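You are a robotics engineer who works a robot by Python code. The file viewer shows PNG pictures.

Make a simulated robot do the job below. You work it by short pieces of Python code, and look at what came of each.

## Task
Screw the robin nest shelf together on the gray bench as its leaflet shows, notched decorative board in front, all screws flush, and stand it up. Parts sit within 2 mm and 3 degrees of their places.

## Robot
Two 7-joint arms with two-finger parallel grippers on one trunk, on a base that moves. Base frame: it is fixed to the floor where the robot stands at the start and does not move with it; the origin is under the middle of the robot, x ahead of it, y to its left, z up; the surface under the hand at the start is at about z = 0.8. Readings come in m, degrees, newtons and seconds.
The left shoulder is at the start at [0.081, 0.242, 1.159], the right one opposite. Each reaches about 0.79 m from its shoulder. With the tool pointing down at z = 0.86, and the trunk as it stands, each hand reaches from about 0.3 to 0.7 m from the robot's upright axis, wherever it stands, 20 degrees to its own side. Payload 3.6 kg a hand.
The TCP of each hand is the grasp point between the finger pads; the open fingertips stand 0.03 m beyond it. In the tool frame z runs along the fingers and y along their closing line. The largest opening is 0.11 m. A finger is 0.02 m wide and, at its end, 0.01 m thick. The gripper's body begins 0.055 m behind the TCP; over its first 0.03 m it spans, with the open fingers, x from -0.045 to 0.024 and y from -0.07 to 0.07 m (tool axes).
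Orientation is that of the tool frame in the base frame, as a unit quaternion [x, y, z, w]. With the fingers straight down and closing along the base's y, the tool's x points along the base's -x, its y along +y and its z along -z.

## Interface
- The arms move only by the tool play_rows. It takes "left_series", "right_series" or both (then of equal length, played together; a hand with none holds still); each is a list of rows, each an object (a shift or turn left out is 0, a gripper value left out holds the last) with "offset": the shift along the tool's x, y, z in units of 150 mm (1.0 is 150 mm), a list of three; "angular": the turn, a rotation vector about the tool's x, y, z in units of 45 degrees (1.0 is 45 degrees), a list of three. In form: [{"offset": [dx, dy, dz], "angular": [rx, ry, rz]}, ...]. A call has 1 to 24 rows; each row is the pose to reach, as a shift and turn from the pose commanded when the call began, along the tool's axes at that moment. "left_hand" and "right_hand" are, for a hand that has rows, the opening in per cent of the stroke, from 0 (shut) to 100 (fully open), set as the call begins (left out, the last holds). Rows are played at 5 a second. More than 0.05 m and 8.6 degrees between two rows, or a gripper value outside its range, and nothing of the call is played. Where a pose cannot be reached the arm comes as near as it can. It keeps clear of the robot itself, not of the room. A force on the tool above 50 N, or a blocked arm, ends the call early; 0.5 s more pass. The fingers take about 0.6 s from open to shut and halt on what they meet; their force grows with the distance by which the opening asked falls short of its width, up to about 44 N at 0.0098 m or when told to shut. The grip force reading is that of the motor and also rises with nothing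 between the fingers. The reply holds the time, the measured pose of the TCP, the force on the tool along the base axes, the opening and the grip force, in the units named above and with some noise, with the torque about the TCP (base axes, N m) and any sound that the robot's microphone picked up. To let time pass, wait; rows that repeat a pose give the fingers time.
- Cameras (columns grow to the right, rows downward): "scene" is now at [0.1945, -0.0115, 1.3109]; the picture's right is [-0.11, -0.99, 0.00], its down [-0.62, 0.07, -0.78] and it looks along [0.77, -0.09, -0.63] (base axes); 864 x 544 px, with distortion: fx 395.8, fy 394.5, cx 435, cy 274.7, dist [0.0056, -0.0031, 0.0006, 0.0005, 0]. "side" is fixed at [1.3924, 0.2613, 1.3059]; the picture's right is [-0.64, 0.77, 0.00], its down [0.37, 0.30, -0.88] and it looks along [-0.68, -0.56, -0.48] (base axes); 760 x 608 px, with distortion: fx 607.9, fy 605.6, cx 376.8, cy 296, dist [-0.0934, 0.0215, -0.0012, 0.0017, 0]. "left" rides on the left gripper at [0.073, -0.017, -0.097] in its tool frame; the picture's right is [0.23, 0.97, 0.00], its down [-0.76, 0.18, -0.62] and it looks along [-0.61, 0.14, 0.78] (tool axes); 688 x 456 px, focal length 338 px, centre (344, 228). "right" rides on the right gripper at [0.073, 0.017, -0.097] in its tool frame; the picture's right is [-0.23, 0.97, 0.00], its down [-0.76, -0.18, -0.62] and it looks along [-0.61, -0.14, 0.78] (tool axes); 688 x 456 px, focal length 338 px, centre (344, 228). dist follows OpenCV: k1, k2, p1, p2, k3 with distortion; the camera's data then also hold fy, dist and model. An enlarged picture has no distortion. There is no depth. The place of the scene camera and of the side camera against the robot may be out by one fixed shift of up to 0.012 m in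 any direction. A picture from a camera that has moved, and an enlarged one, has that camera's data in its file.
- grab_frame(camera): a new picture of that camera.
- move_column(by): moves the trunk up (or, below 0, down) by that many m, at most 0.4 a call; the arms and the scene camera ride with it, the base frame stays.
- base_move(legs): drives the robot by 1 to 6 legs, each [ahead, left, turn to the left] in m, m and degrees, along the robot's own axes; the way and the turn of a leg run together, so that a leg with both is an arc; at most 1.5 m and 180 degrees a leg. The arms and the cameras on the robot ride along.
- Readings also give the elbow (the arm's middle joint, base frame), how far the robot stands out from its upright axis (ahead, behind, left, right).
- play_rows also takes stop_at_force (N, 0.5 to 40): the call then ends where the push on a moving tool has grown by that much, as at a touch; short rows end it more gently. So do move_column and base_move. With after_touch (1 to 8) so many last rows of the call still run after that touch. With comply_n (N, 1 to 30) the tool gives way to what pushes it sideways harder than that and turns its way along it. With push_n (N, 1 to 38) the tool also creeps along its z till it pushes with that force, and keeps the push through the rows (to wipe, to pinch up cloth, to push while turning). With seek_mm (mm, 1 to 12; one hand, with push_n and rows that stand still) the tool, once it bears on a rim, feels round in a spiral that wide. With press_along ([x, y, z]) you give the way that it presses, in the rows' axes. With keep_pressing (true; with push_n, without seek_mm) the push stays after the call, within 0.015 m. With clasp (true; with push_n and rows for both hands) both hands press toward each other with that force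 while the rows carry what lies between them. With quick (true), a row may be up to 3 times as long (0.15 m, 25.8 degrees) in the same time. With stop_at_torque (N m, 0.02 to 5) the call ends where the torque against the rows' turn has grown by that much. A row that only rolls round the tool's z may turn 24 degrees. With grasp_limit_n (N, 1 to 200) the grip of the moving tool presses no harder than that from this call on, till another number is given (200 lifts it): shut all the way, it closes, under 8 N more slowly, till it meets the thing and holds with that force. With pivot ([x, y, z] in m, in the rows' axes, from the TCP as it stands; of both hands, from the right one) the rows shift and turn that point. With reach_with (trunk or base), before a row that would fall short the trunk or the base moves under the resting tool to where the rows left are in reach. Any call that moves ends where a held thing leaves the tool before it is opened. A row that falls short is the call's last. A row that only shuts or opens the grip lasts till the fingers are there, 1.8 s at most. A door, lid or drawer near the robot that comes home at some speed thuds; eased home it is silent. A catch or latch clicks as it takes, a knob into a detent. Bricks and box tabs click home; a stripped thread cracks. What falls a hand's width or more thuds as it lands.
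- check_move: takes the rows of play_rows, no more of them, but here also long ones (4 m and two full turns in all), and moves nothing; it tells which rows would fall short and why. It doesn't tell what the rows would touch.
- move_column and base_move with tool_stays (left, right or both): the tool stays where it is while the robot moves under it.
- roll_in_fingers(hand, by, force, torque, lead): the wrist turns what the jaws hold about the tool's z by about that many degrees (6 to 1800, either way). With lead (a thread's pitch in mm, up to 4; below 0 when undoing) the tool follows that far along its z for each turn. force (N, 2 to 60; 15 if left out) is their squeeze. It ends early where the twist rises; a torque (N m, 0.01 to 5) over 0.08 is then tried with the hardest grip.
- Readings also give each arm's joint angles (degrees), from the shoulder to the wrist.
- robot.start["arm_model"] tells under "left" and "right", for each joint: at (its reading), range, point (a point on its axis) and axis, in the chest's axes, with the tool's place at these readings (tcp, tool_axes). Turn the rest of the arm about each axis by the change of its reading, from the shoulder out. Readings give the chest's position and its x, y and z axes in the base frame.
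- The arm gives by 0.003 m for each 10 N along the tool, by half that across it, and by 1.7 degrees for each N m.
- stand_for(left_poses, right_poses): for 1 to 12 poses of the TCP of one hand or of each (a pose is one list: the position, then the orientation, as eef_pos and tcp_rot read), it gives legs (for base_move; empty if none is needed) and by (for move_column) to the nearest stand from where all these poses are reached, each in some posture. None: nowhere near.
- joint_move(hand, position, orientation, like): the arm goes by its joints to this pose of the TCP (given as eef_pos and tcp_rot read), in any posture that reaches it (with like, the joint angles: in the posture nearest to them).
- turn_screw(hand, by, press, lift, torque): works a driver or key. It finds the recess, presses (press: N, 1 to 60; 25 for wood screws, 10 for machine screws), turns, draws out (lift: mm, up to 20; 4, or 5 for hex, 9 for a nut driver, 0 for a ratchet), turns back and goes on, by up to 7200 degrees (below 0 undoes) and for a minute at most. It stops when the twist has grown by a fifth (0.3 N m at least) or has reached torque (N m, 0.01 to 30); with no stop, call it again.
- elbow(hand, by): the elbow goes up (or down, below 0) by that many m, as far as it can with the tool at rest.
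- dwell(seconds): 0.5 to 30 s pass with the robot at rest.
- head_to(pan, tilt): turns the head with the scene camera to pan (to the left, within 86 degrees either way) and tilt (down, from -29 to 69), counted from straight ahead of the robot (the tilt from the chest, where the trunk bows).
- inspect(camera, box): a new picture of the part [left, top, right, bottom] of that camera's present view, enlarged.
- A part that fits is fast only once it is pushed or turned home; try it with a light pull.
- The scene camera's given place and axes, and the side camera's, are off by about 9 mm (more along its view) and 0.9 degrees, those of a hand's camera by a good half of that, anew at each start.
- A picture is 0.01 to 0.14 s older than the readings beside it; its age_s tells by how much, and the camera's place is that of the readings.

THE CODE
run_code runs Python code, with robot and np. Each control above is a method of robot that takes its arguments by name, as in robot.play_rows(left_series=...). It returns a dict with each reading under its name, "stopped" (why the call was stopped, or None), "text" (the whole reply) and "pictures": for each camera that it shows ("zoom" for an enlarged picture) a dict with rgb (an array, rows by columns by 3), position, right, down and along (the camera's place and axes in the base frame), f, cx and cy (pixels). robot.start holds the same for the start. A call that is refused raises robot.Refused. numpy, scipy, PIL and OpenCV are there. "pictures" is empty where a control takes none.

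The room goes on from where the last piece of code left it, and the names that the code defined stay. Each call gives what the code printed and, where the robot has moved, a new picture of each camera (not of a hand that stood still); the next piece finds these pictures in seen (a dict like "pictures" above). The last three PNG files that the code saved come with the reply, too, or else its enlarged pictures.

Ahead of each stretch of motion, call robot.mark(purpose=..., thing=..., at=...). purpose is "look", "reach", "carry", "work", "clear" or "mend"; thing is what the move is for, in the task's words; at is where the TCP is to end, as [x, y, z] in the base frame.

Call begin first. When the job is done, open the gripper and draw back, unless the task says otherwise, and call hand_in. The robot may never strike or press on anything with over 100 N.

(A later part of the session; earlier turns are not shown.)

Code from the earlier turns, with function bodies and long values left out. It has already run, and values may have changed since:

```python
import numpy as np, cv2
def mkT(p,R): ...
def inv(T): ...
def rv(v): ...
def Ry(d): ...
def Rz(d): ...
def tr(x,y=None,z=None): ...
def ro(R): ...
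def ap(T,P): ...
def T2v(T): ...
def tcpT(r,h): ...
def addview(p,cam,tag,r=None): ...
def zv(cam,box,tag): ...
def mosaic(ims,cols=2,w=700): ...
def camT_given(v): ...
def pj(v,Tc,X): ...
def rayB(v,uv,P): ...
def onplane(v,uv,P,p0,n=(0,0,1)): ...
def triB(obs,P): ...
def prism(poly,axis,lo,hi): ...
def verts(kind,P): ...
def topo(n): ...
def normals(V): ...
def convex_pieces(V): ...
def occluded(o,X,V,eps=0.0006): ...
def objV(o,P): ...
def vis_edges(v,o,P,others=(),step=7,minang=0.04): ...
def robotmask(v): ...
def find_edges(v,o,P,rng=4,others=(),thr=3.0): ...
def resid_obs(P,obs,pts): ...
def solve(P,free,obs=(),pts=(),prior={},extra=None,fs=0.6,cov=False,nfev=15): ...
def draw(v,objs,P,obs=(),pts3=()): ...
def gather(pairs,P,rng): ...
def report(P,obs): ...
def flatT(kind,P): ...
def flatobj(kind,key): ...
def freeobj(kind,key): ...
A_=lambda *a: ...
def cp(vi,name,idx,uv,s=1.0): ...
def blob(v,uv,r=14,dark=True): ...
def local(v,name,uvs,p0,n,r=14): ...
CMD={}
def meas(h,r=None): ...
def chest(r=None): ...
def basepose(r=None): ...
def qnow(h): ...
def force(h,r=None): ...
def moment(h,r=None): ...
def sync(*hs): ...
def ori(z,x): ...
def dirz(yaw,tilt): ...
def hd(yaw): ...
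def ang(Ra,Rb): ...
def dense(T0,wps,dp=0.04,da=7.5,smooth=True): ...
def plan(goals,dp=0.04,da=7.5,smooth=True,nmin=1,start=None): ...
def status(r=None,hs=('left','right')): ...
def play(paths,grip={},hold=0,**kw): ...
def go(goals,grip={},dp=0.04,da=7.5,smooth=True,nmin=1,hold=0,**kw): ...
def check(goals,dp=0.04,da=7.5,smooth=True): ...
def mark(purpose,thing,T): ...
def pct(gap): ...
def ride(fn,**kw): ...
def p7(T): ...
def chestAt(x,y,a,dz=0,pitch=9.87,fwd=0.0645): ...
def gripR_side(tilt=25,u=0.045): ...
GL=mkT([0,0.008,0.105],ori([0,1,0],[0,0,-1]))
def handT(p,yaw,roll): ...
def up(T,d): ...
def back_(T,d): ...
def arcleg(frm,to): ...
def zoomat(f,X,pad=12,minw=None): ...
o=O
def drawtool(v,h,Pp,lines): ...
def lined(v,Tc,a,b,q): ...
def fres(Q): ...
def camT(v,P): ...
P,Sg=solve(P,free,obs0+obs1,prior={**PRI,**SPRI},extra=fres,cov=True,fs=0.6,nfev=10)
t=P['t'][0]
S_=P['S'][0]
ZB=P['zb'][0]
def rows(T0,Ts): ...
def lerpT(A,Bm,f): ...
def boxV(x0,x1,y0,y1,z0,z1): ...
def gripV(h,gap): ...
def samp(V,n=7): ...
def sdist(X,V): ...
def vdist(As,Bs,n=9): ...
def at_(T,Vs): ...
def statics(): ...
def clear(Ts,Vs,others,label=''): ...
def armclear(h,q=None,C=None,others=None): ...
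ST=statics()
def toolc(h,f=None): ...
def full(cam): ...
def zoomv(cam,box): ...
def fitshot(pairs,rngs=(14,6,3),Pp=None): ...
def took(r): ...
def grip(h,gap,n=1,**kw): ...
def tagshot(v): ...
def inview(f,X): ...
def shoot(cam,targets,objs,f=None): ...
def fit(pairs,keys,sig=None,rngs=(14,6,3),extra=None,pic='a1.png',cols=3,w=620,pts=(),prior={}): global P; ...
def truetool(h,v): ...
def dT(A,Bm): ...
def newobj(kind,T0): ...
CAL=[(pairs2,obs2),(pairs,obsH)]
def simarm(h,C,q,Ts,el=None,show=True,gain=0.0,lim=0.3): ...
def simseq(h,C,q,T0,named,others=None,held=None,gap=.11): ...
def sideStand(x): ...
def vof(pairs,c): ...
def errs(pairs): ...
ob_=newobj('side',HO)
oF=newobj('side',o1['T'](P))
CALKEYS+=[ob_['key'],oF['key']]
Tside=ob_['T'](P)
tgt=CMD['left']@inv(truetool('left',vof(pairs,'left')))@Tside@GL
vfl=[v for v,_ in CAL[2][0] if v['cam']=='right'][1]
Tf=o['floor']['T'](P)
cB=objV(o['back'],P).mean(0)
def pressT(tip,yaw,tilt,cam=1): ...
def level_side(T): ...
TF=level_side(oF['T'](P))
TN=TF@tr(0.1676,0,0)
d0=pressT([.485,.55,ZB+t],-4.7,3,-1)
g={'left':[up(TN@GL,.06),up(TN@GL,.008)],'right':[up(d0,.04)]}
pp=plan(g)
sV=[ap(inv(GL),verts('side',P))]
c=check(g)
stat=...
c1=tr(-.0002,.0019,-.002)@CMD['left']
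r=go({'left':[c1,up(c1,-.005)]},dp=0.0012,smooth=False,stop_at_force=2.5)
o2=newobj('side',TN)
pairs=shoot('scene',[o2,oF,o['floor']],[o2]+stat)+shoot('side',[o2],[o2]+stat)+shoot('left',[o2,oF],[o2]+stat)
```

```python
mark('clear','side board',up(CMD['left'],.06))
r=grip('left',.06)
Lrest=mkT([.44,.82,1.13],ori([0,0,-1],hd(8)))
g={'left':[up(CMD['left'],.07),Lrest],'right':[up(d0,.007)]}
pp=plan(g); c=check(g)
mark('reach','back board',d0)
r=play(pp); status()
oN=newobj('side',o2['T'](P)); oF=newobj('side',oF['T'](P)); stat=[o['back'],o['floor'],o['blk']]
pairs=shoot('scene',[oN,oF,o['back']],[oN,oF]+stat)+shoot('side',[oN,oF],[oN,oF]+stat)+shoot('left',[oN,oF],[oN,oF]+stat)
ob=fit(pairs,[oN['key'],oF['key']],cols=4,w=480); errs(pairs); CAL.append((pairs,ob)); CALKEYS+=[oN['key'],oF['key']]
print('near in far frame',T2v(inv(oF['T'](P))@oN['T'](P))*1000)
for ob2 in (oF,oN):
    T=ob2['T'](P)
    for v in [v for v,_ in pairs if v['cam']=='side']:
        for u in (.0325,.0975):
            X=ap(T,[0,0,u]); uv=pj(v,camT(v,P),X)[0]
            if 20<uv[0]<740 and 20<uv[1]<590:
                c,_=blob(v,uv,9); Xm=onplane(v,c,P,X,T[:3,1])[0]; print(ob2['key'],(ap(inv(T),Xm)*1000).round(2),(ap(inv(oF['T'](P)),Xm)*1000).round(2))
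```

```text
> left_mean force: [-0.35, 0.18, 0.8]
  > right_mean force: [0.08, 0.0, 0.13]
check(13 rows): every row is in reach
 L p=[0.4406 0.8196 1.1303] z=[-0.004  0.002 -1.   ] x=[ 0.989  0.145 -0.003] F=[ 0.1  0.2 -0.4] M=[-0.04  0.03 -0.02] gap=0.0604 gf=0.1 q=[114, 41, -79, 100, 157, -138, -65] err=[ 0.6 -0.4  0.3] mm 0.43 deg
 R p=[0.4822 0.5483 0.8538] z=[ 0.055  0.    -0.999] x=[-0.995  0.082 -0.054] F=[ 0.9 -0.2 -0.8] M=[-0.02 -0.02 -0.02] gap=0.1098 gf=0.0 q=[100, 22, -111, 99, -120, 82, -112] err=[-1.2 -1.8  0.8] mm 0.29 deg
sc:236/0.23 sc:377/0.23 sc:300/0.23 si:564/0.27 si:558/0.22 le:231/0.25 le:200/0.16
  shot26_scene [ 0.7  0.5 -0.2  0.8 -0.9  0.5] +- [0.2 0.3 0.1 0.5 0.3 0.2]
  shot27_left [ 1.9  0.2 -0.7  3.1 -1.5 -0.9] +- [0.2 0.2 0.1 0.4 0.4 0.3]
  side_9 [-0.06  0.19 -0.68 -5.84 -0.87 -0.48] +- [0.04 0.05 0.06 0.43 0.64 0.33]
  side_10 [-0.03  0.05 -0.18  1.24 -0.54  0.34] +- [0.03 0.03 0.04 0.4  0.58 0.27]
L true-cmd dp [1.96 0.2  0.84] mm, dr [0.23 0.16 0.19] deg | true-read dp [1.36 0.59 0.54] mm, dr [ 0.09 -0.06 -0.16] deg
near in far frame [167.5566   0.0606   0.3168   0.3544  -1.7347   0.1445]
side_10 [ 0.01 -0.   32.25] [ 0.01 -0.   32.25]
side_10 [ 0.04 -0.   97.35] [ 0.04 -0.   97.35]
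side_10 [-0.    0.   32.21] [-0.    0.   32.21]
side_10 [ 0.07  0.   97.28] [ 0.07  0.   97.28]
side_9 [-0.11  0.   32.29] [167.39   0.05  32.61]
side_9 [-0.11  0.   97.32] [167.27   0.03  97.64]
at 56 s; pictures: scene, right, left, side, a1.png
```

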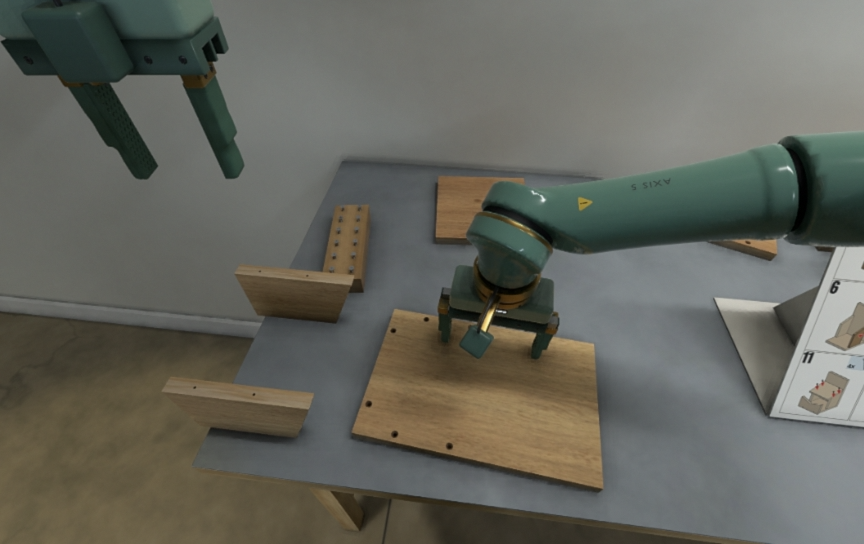

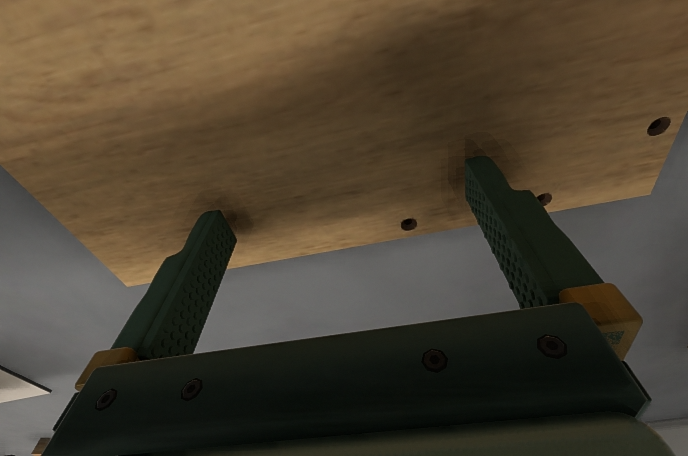

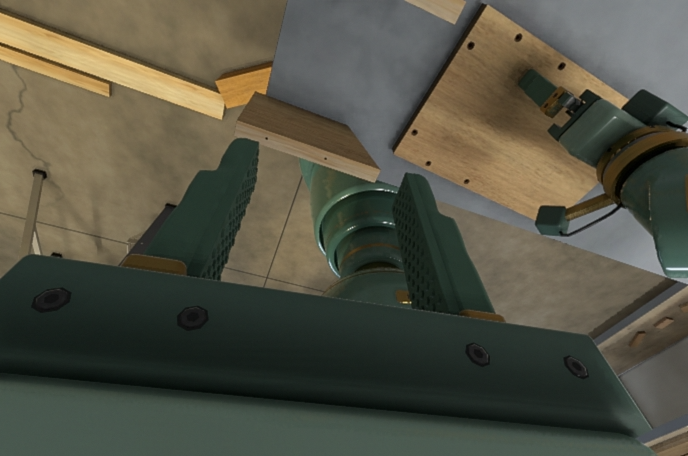

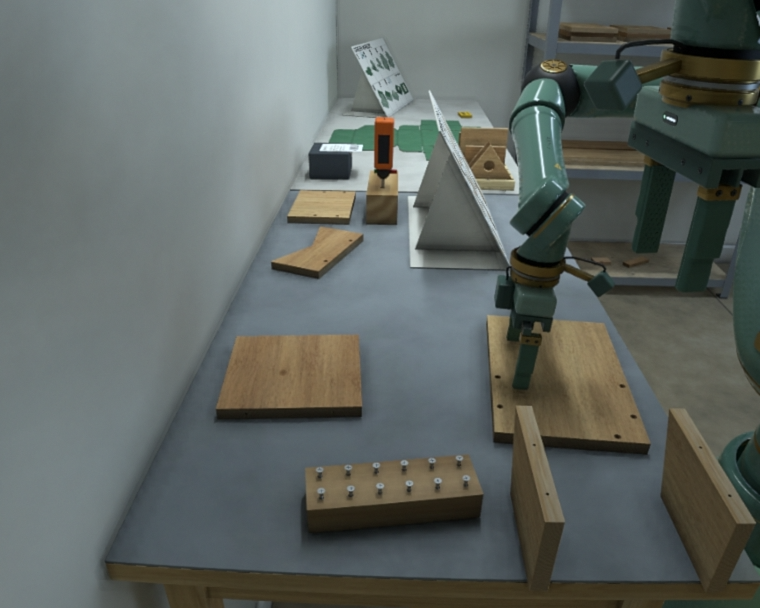

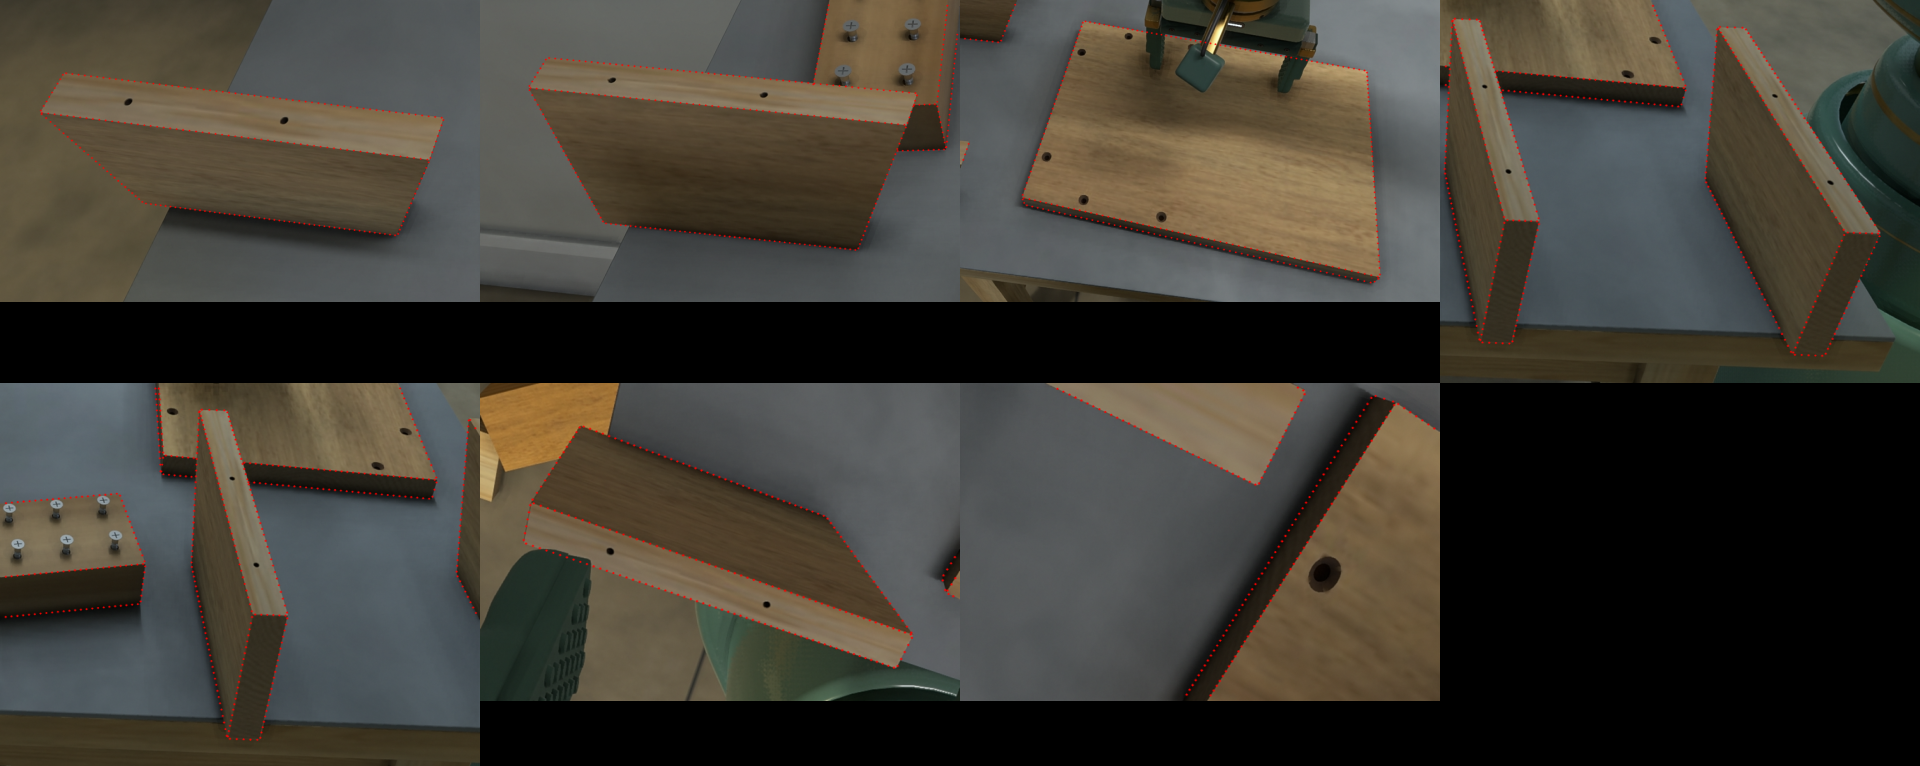

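```python
mark('reach','back board',d0)
r=go({'right':up(CMD['right'],-.012)},dp=0.003,stop_at_force=5); status(hs=['right'])
P['back1']=P['back0'].copy(); oB=flatobj('back','back1')
Tb0=o['back']['T'](P)
Hh=P['H'][0]
def flatgoal(kind,c,yaw):
    T=tr(0,0,ZB)@ro(Rz(yaw))@flatT(kind,P);m=ap(T,verts(kind,P)).mean(0);return tr(c[0]-m[0],c[1]-m[1],0)@T
Tb1=flatgoal('back',(.319,.35),180.5)
dstart=CMD['right'].copy(); dend=Tb1@inv(Tb0)@dstart
c=check({'right':dend})
mark('work','back board',dend)
f1=0.2; dm=lerpT(dstart,dend,f1)
r=go({'right':dm},dp=0.012,push_n=14,press_along=[float(x) for x in CMD['right'][:3,:3].T@[0,0,-1]]); status(hs=['right'])
def setflat(ob,T):
    T2=T@inv(flatT(ob['kind'],P));P[ob['key']]=A_(T2[0,3],T2[1,3],np.arctan2(T2[1,0],T2[0,0]))
setflat(oB,dm@inv(dstart)@Tb0); exp=P['back1'].copy()
stat=[o['floor'],o['blk'],oF,oN]
pairs=shoot('side',[oB],[oB]+stat)+shoot('scene',[oB,oF],[oB]+stat)
ob=fit(pairs,['back1'],rngs=(25,12,4)); print('vs expected',(P['back1']-exp)*1000)
```

```text
STOPPED: stopped in row 4 (right hand): the force on the tool changed by as much as was asked; the commanded pose now lies on the row's line, as far along as the tool got
  > stopped in row 4 (right hand): the force on the tool changed by as much as was asked; the commanded pose now lies on the row's line, as far along as the tool got
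 R p=[0.4816 0.5486 0.8481] z=[ 0.054 -0.003 -0.999] x=[-0.995  0.082 -0.054] F=[-0.8 -0.8  1.8] M=[-0.12  0.02  0.02] gap=0.1098 gf=0.2 q=[99, 22, -111, 98, -120, 81, -111] err=[0. 0. 0.] mm 0.00 deg
check(6 rows): every row is in reach
 R p=[0.4601 0.5103 0.8483] z=[ 0.056 -0.003 -0.998] x=[-0.997  0.057 -0.056] F=[ 1.9  4.2 16.4] M=[-0.39  0.08  0.09] gap=0.1093 gf=0.1 q=[100, 29, -114, 108, -123, 80, -109] err=[0. 0. 0.] mm 0.00 deg
si:152/0.33 sc:42/3.62 sc:379/0.34
  shot28_scene [-0.2  1.6 -1.3  2.   1.2  2.8] +- [0.2 0.3 0.2 0.6 0.4 0.3]
  back1 [ 407.34  650.22 3124.48] +- [0.09 0.15 0.51]
vs expected [-7.7258 -6.5927 47.1947]
at 58 s; pictures: scene, right, side, a1.png
```

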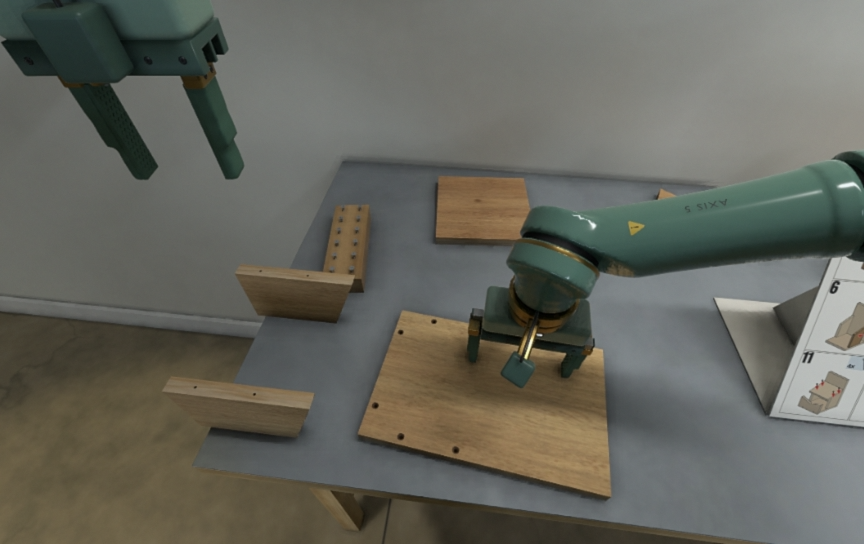

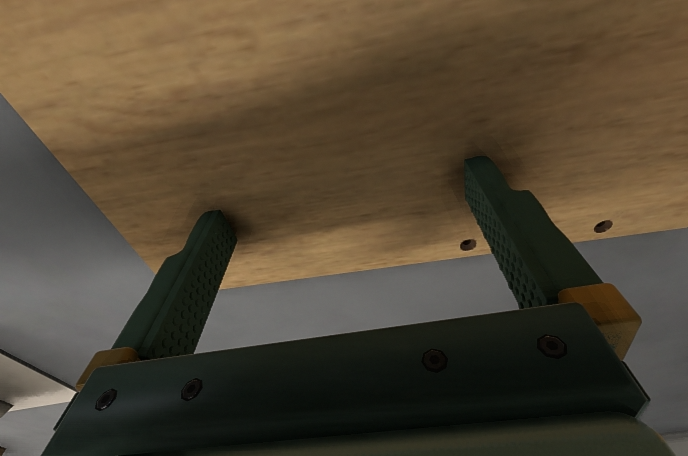

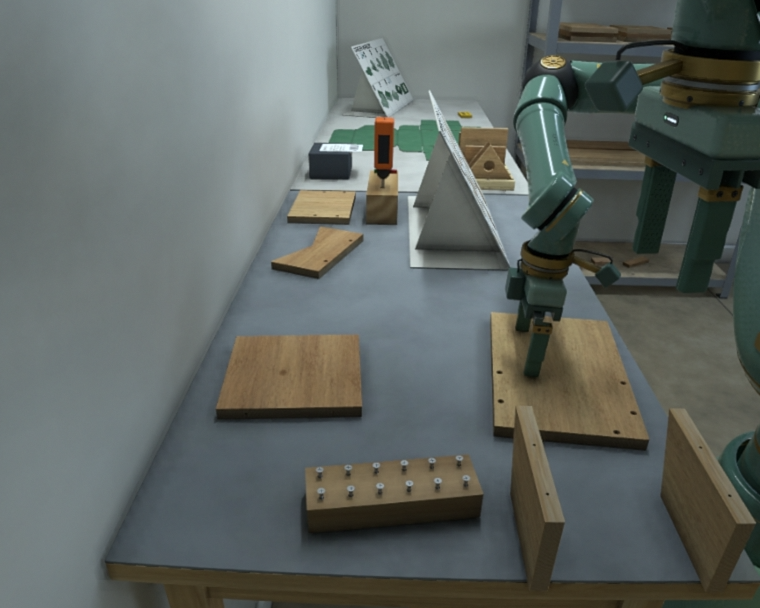

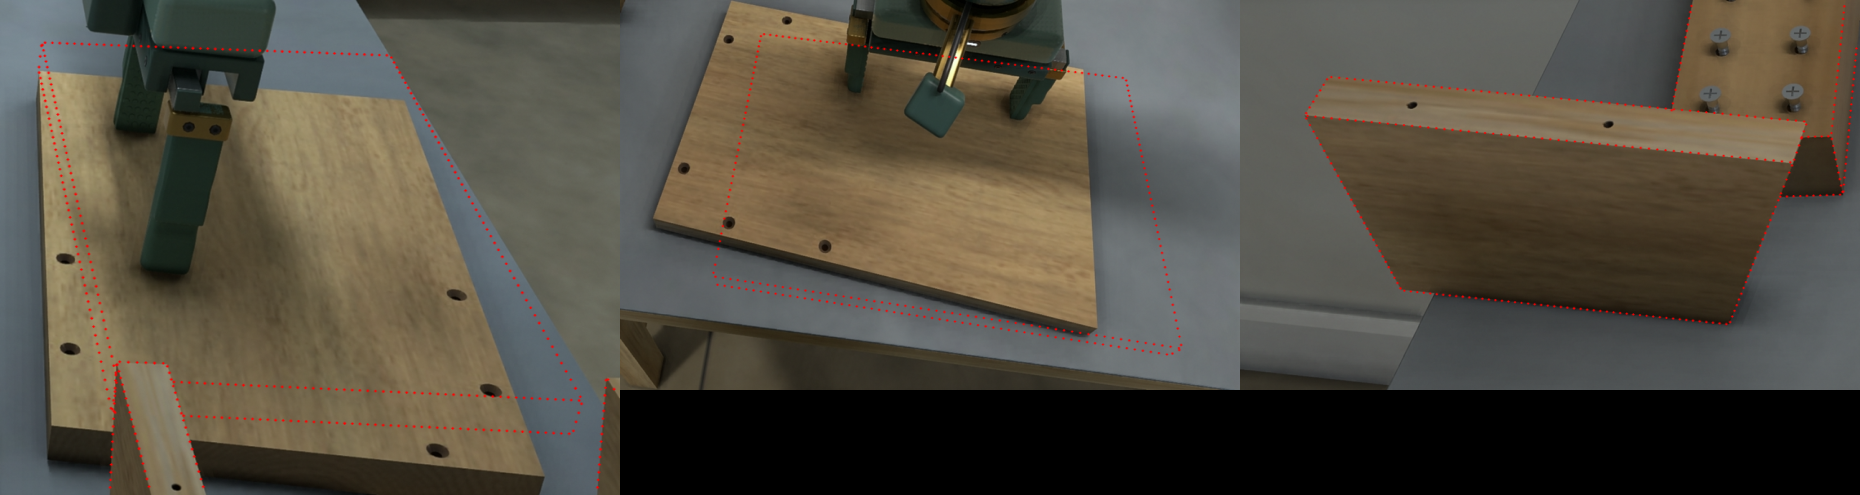

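```python
def gradmap(v):
    if 'gm' not in v:
        a=cv2.GaussianBlur(v['rgb'].astype(np.float32),(0,0),1.5);w=(a[...,0]-a[...,2])/(a.sum(2)+20)*400+0.3*a.mean(2)
        v['gm']=(cv2.Sobel(w,cv2.CV_32F,1,0),cv2.Sobel(w,cv2.CV_32F,0,1))
    return v['gm']
def edgescore(vs,ob,Q):
    s=0;V=objV(ob,Q);n=len(V)//2;N=normals(V)
    for v in vs:
        Tc=camT(v,Q);gx,gy=gradmap(v);h,w=gx.shape;M=robotmask(v)
        for i,j,f1,f2 in topo(n):
            d=Tc[:3,3]-V[i]
            if max(N[f1]@d,N[f2]@d)<0 or np.linalg.norm(V[i]-V[j])<.03: continue
            X=V[i]+np.linspace(.03,.97,20)[:,None]*(V[j]-V[i]);uv=pj(v,Tc,X);tg=uv[-1]-uv[0];tg/=np.linalg.norm(tg)+1e-9;q=np.round(uv).astype(int);ok=(q[:,0]>=0)&(q[:,0]<w)&(q[:,1]>=0)&(q[:,1]<h);q=q[ok]
            s+=(np.minimum(np.abs(-tg[1]*gx[q[:,1],q[:,0]]+tg[0]*gy[q[:,1],q[:,0]]),80)*~M[q[:,1],q[:,0]]).sum()
    return s
def coarse(ob,span,vs=None,seed=0):
    from scipy.optimize import differential_evolution
    vs=vs or [full('scene'),full('side')];k=ob['key'];x0=P[k].copy();Q=dict(P)
    def f(x): Q[k]=x0+x;return -edgescore(vs,ob,Q)
    r=differential_evolution(f,[(-s,s) for s in span],seed=seed,maxiter=45,popsize=14,tol=1e-3,polish=False);P[k]=x0+r.x;print('coarse',r.x*1000,r.fun)
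setflat(oB,lerpT(Tb0,dm@inv(dstart)@Tb0,.5)); coarse(oB,(.025,.03,.08))
pairs=shoot('side',[oB],[oB]+stat)+shoot('scene',[oB,oF],[oB]+stat)
ob=fit(pairs,['back1']); print('moved',(P['back1']-P['back0'])*1000)
```

```text
coarse [ 10.4521  10.4222 -35.074 ] -14671.786656055072
si:467/0.17 sc:271/0.12 sc:376/0.17
  shot28_scene [ 0.6  0.5 -0.4  0.9 -0.5  0.2] +- [0.2 0.2 0.1 0.5 0.3 0.2]
  back1 [ 438.12  688.33 3036.6 ] +- [0.05 0.05 0.3 ]
moved [ -1.3125  -9.4386 -22.4262]
at 58 s; pictures: a1.png
```

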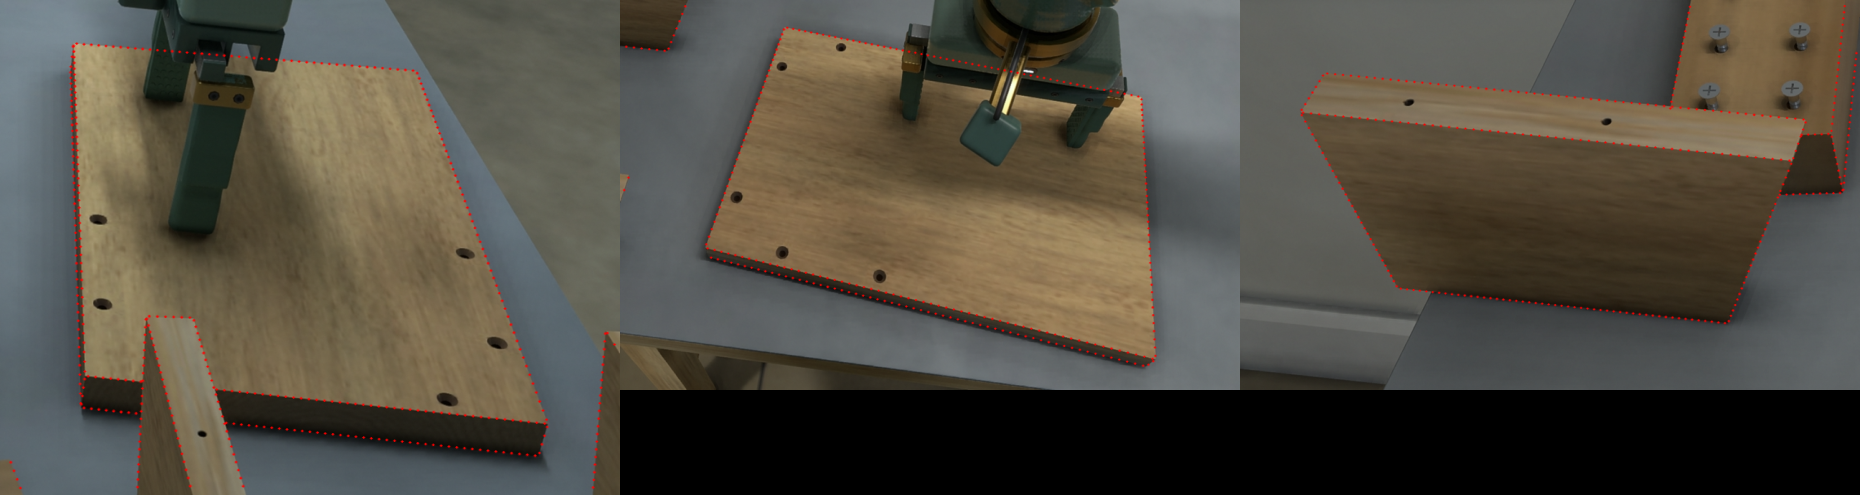

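```python
def dragto(ob,Tgoal,frac,push=18,dtilt=0,dp=0.015,h='right',loc=True):
    T0=ob['T'](P);ds=CMD[h].copy();Tm=lerpT(T0,Tgoal,frac);de=Tm@inv(T0)@ds
    if dtilt: de=de@tr(0,0,.03)@ro(Ry(dtilt))@tr(0,0,-.03)
    mark('work',{'back':'back board','floor':'floor board','roof':'roof board'}[ob['kind']],de)
    r=go({h:de},dp=dp,push_n=push,press_along=[float(x) for x in ds[:3,:3].T@[0,0,-1]]); status(hs=[h]); setflat(ob,Tm)
    if loc: locflat(ob)
def locflat(ob,span=(.025,.03,.1),pic='a1.png',cams=('side','scene')):
    exp=P[ob['key']].copy(); coarse(ob,span,[full(c) for c in cams]); prs=[]
    for c in cams: prs+=shoot(c,[ob]+([ANCH] if c!='side' else []),[ob]+stat)
    fit(prs,[ob['key']],pic=pic,w=450); print('vs expected',(P[ob['key']]-exp)*1000,'centre',objV(ob,P).mean(0),'yaw',np.degrees(P[ob['key']][2])); return prs
ANCH=oF
print((CMD['right']@ro(Ry(5)))[:3,2])
dragto(oB,Tb1,0.45,dtilt=4)
```

```text
[-0.0308  0.0021 -0.9995]
 R p=[0.4187 0.4242 0.8467] z=[-0.007  0.001 -1.   ] x=[-1.     0.006  0.007] F=[ 2.7  4.8 15.7] M=[-0.31 -0.18 -0.01] gap=0.1092 gf=0.0 q=[103, 45, -119, 122, -125, 79, -114] err=[0. 0. 0.] mm 0.00 deg
coarse [ 10.4717   8.8163 -29.5771] -14020.043831421563
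si:408/0.14 sc:264/0.09 sc:374/0.17
  shot29_scene [ 0.6  0.6 -0.4  1.  -0.4  0.2] +- [0.2 0.2 0.1 0.4 0.3 0.2]
  back1 [ 395.48  609.04 3053.24] +- [0.04 0.05 0.27]
vs expected [ 11.5187   8.8299 -34.5313] centre [0.3829 0.4671 0.8069] yaw 174.93788128271964
at 60 s; pictures: scene, right, side, a1.png
```

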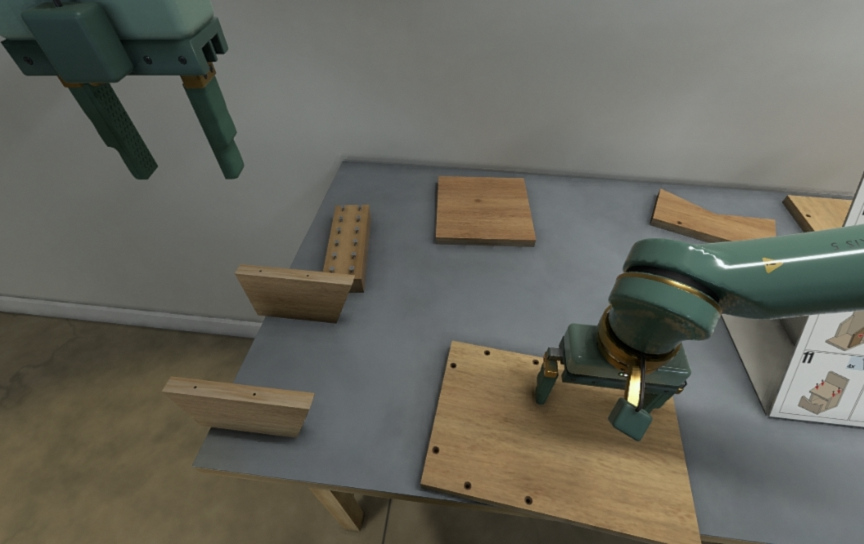

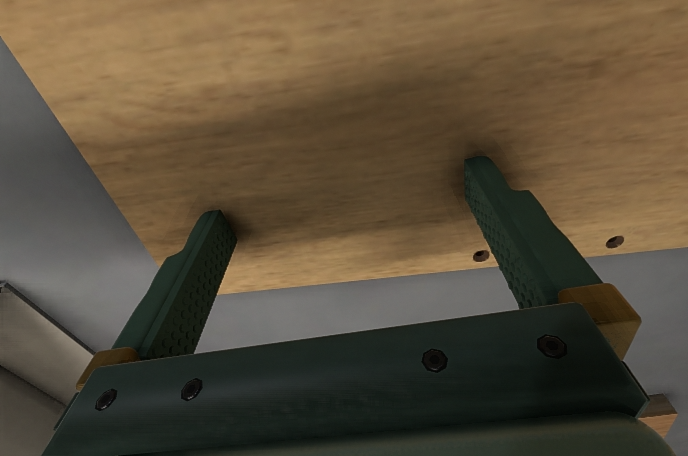

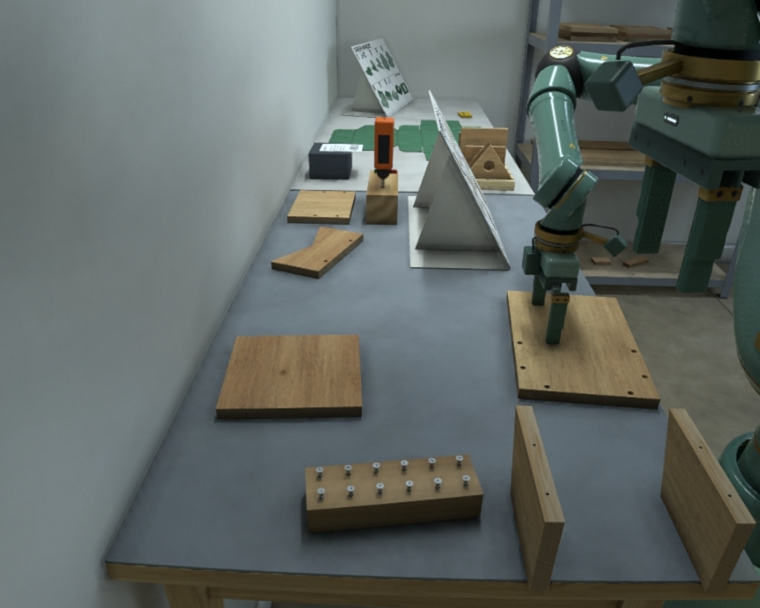

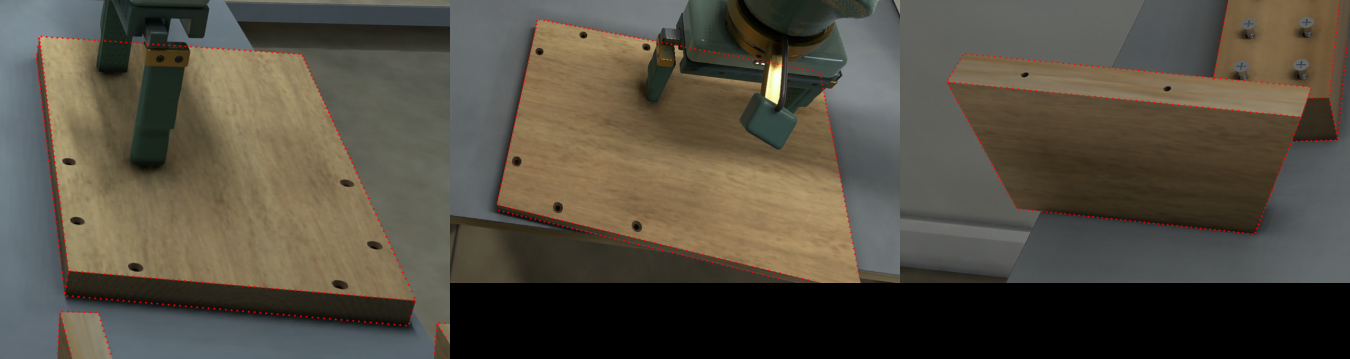

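```python
dragto(oB,flatgoal('back',(.316,.345),180.5),1.0,push=20,dtilt=5,dp=0.012)
```

```text
R p=[0.3584 0.3059 0.8484] z=[-0.086 -0.009 -0.996] x=[-0.992 -0.091  0.087] F=[ 3.4  4.1 20. ] M=[-0.14 -0.27  0.1 ] gap=0.1092 gf=0.1 q=[109, 71, -129, 134, -128, 81, -136] err=[0. 0. 0.] mm 0.00 deg
coarse [ 19.2568  14.425  -67.8459] -11463.658944932382
si:337/0.12 sc:190/0.08 sc:383/0.15
  shot30_scene [ 0.4  0.6 -0.5  0.9 -0.3  0.2] +- [0.2 0.2 0.1 0.4 0.3 0.1]
  back1 [  333.4    502.23 -3197.37] +- [0.05 0.06 0.31]
vs expected [ 18.6483  14.7195 -64.5048] centre [0.3255 0.3599 0.8069] yaw -183.19585144503148
at 63 s; pictures: scene, right, side, a1.png
```

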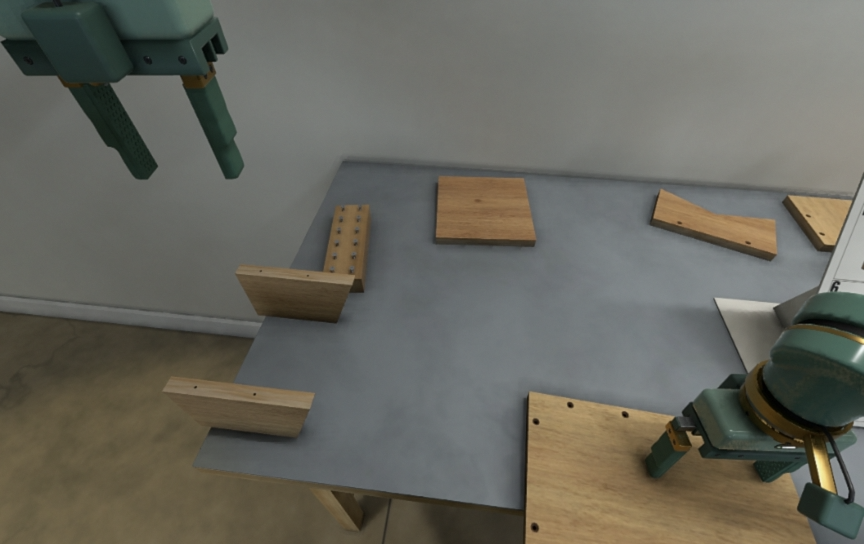

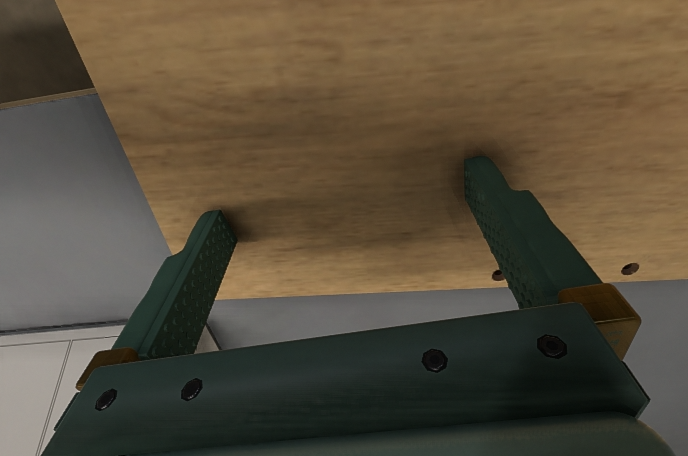

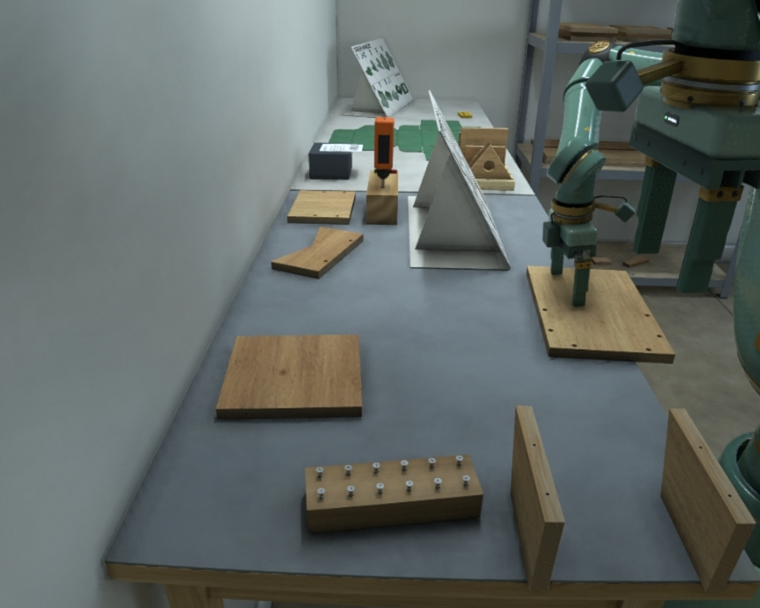

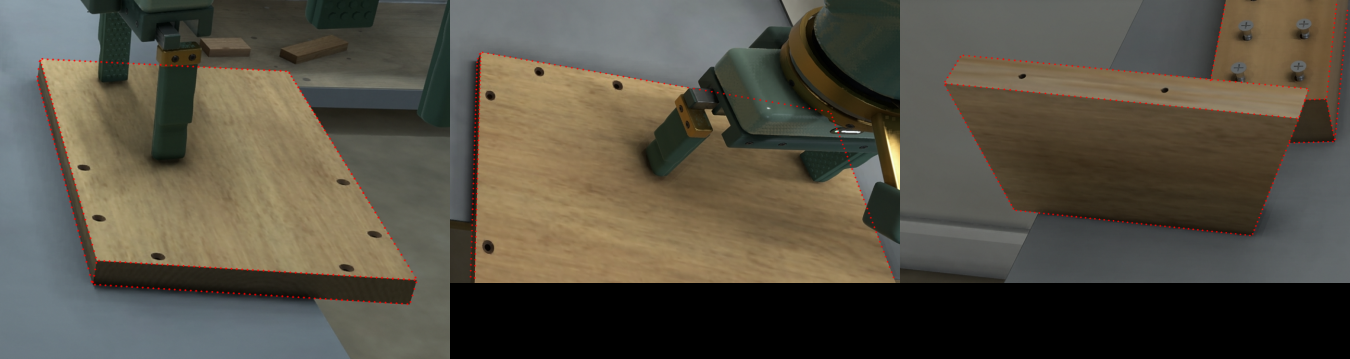

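```python
P['floor1']=P['floor0'].copy(); oFl=flatobj('floor','floor1'); stat=[oB,o['blk'],oF,oN]
f0=pressT([.76,.565,ZB+t],5.3,40,-1)
wp=[up(CMD['right'],.04),up(lerpT(CMD['right'],f0,.55),.05)@ro(Ry(6)),up(f0,.025),up(f0,.008)]
f1=pressT([.49,.62,ZB+t],1,15,-1)
q,T=simseq('right',chest(),qnow('right'),CMD['right'],[('f0',wp),('f1',[f1])],others=dict(leaflet=ST['leaflet'],floor=[objV(oFl,P)],far=[objV(oF,P)]))
c=check({'right':wp+[f0,f1]})
if 'every row' in c['text']:
    mark('reach','floor board',f0); r=go({'right':wp}); status(hs=['right'])
    r=go({'right':up(CMD['right'],-.016)},dp=0.004,stop_at_force=6); status(hs=['right'])
```

```text
f0       R err 0.000 end [91, 6, -110, 46, -135, 52, -127] min [91, 6, -127, 46, -135, 52, -139] max [115, 73, -109, 137, -123, 88, -127] elbow [0.42 0.37 1.1 ] wrist [0.62 0.55 1.  ]
         arm {} hand {'leaflet': 83, 'floor': 8}
f1       R err 0.000 end [99, 9, -112, 95, -133, 82, -104] min [93, 9, -114, 58, -137, 58, -122] max [99, 11, -112, 95, -133, 82, -104] elbow [0.43 0.35 1.14] wrist [0.43 0.62 1.03]
         arm {} hand {'floor': 6, 'far': 49}
check(21 rows): every row is in reach
 R p=[0.7417 0.5585 0.8469] z=[ 0.632  0.053 -0.773] x=[-0.771 -0.065 -0.634] F=[-4.8 -1.8 12.2] M=[-0.33 -0.04 -0.13] gap=0.1096 gf=0.0 q=[90, 5, -110, 44, -133, 51, -129] err=[ 0.9 -4.8 -6. ] mm 0.83 deg
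STOPPED: stopped in row 3 (right hand): the force on the tool changed by as much as was asked; the commanded pose now lies on the row's line, as far along as the tool got
  > stopped in row 3 (right hand): the force on the tool changed by as much as was asked; the commanded pose now lies on the row's line, as far along as the tool got
 R p=[0.742  0.5598 0.848 ] z=[ 0.637  0.054 -0.769] x=[-0.766 -0.066 -0.639] F=[1.1 1.1 4.4] M=[-0.13 -0.07  0.  ] gap=0.1095 gf=0.1 q=[90, 6, -110, 45, -134, 51, -128] err=[0. 0. 0.] mm 0.00 deg
at 68 s; pictures: scene, right, side
```

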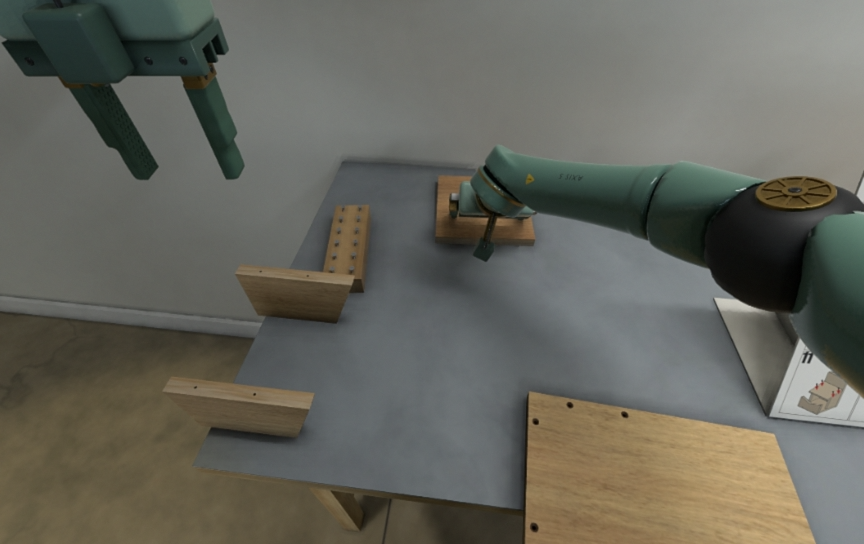

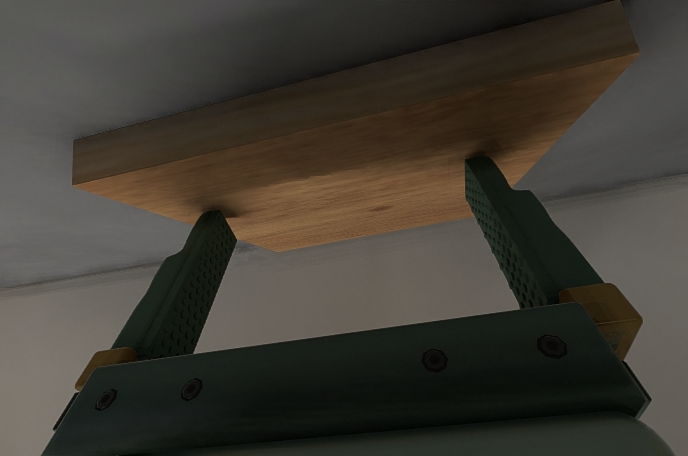

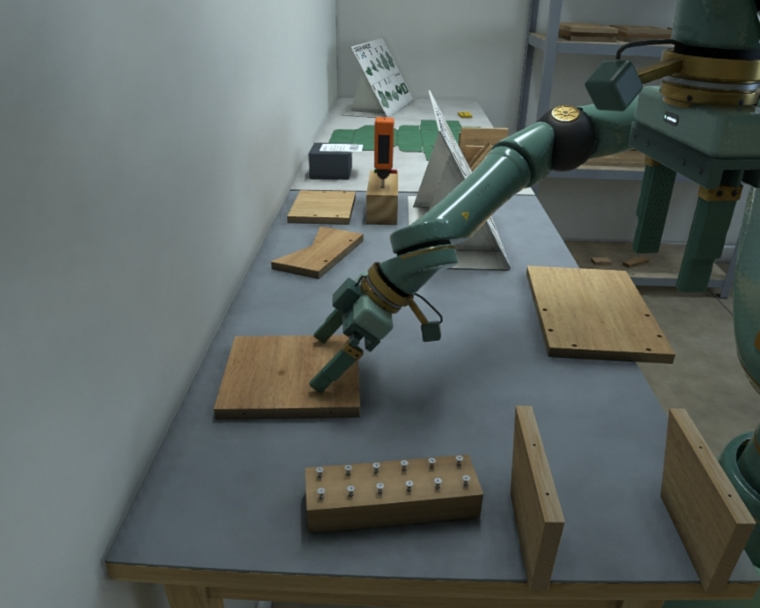

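```python
def synccomp(h):
    T=meas(h);F=T[:3,:3].T@force(h);M=T[:3,:3].T@moment(h);CMD[h]=T@mkT(-F*A_(.00015,.00015,.0003),rv(-np.radians(1.7)*M))
T0=oFl['T'](P); Tg=flatgoal('floor',(.52,.628),1.0); ds=CMD['right'].copy()
de=Tg@inv(T0)@ds@tr(0,0,.03)@ro(Ry(22))@tr(0,0,-.03); de=up(de,-.003)
pp=plan({'right':de},dp=0.016); pp['right']=[ds]*5+pp['right']; print(len(pp['right']))
mark('work','floor board',de)
r=play(pp,push_n=20,press_along=[float(x) for x in ds[:3,:3].T@[0,0,-1]]); status(hs=['right']); synccomp('right')
setflat(oFl,lerpT(T0,Tg,.9)); prs=locflat(oFl,(.05,.04,.25))
```

```text
22
 R p=[0.4788 0.6194 0.8484] z=[ 0.301  0.005 -0.954] x=[-0.954 -0.014 -0.301] F=[ 1.8 -0.3  3.4] M=[-0.2  -0.05  0.05] gap=0.1095 gf=0.1 q=[100, 8, -114, 97, -135, 82, -100] err=[0. 0. 0.] mm 0.00 deg
coarse [ -10.5592   -5.8631 -108.6312] -10073.438748319371
si:417/0.13 sc:311/0.16 sc:376/0.17
  shot31_scene [ 0.4  0.5 -0.3  0.8 -0.2  0.3] +- [0.2 0.3 0.1 0.5 0.3 0.3]
  floor1 [540.03 530.93 -83.46] +- [0.05 0.04 0.4 ]
vs expected [  -9.5037   -4.4341 -108.3934] centre [0.5473 0.6176 0.8069] yaw -4.782096852506557
at 73 s; pictures: scene, right, side, a1.png
```

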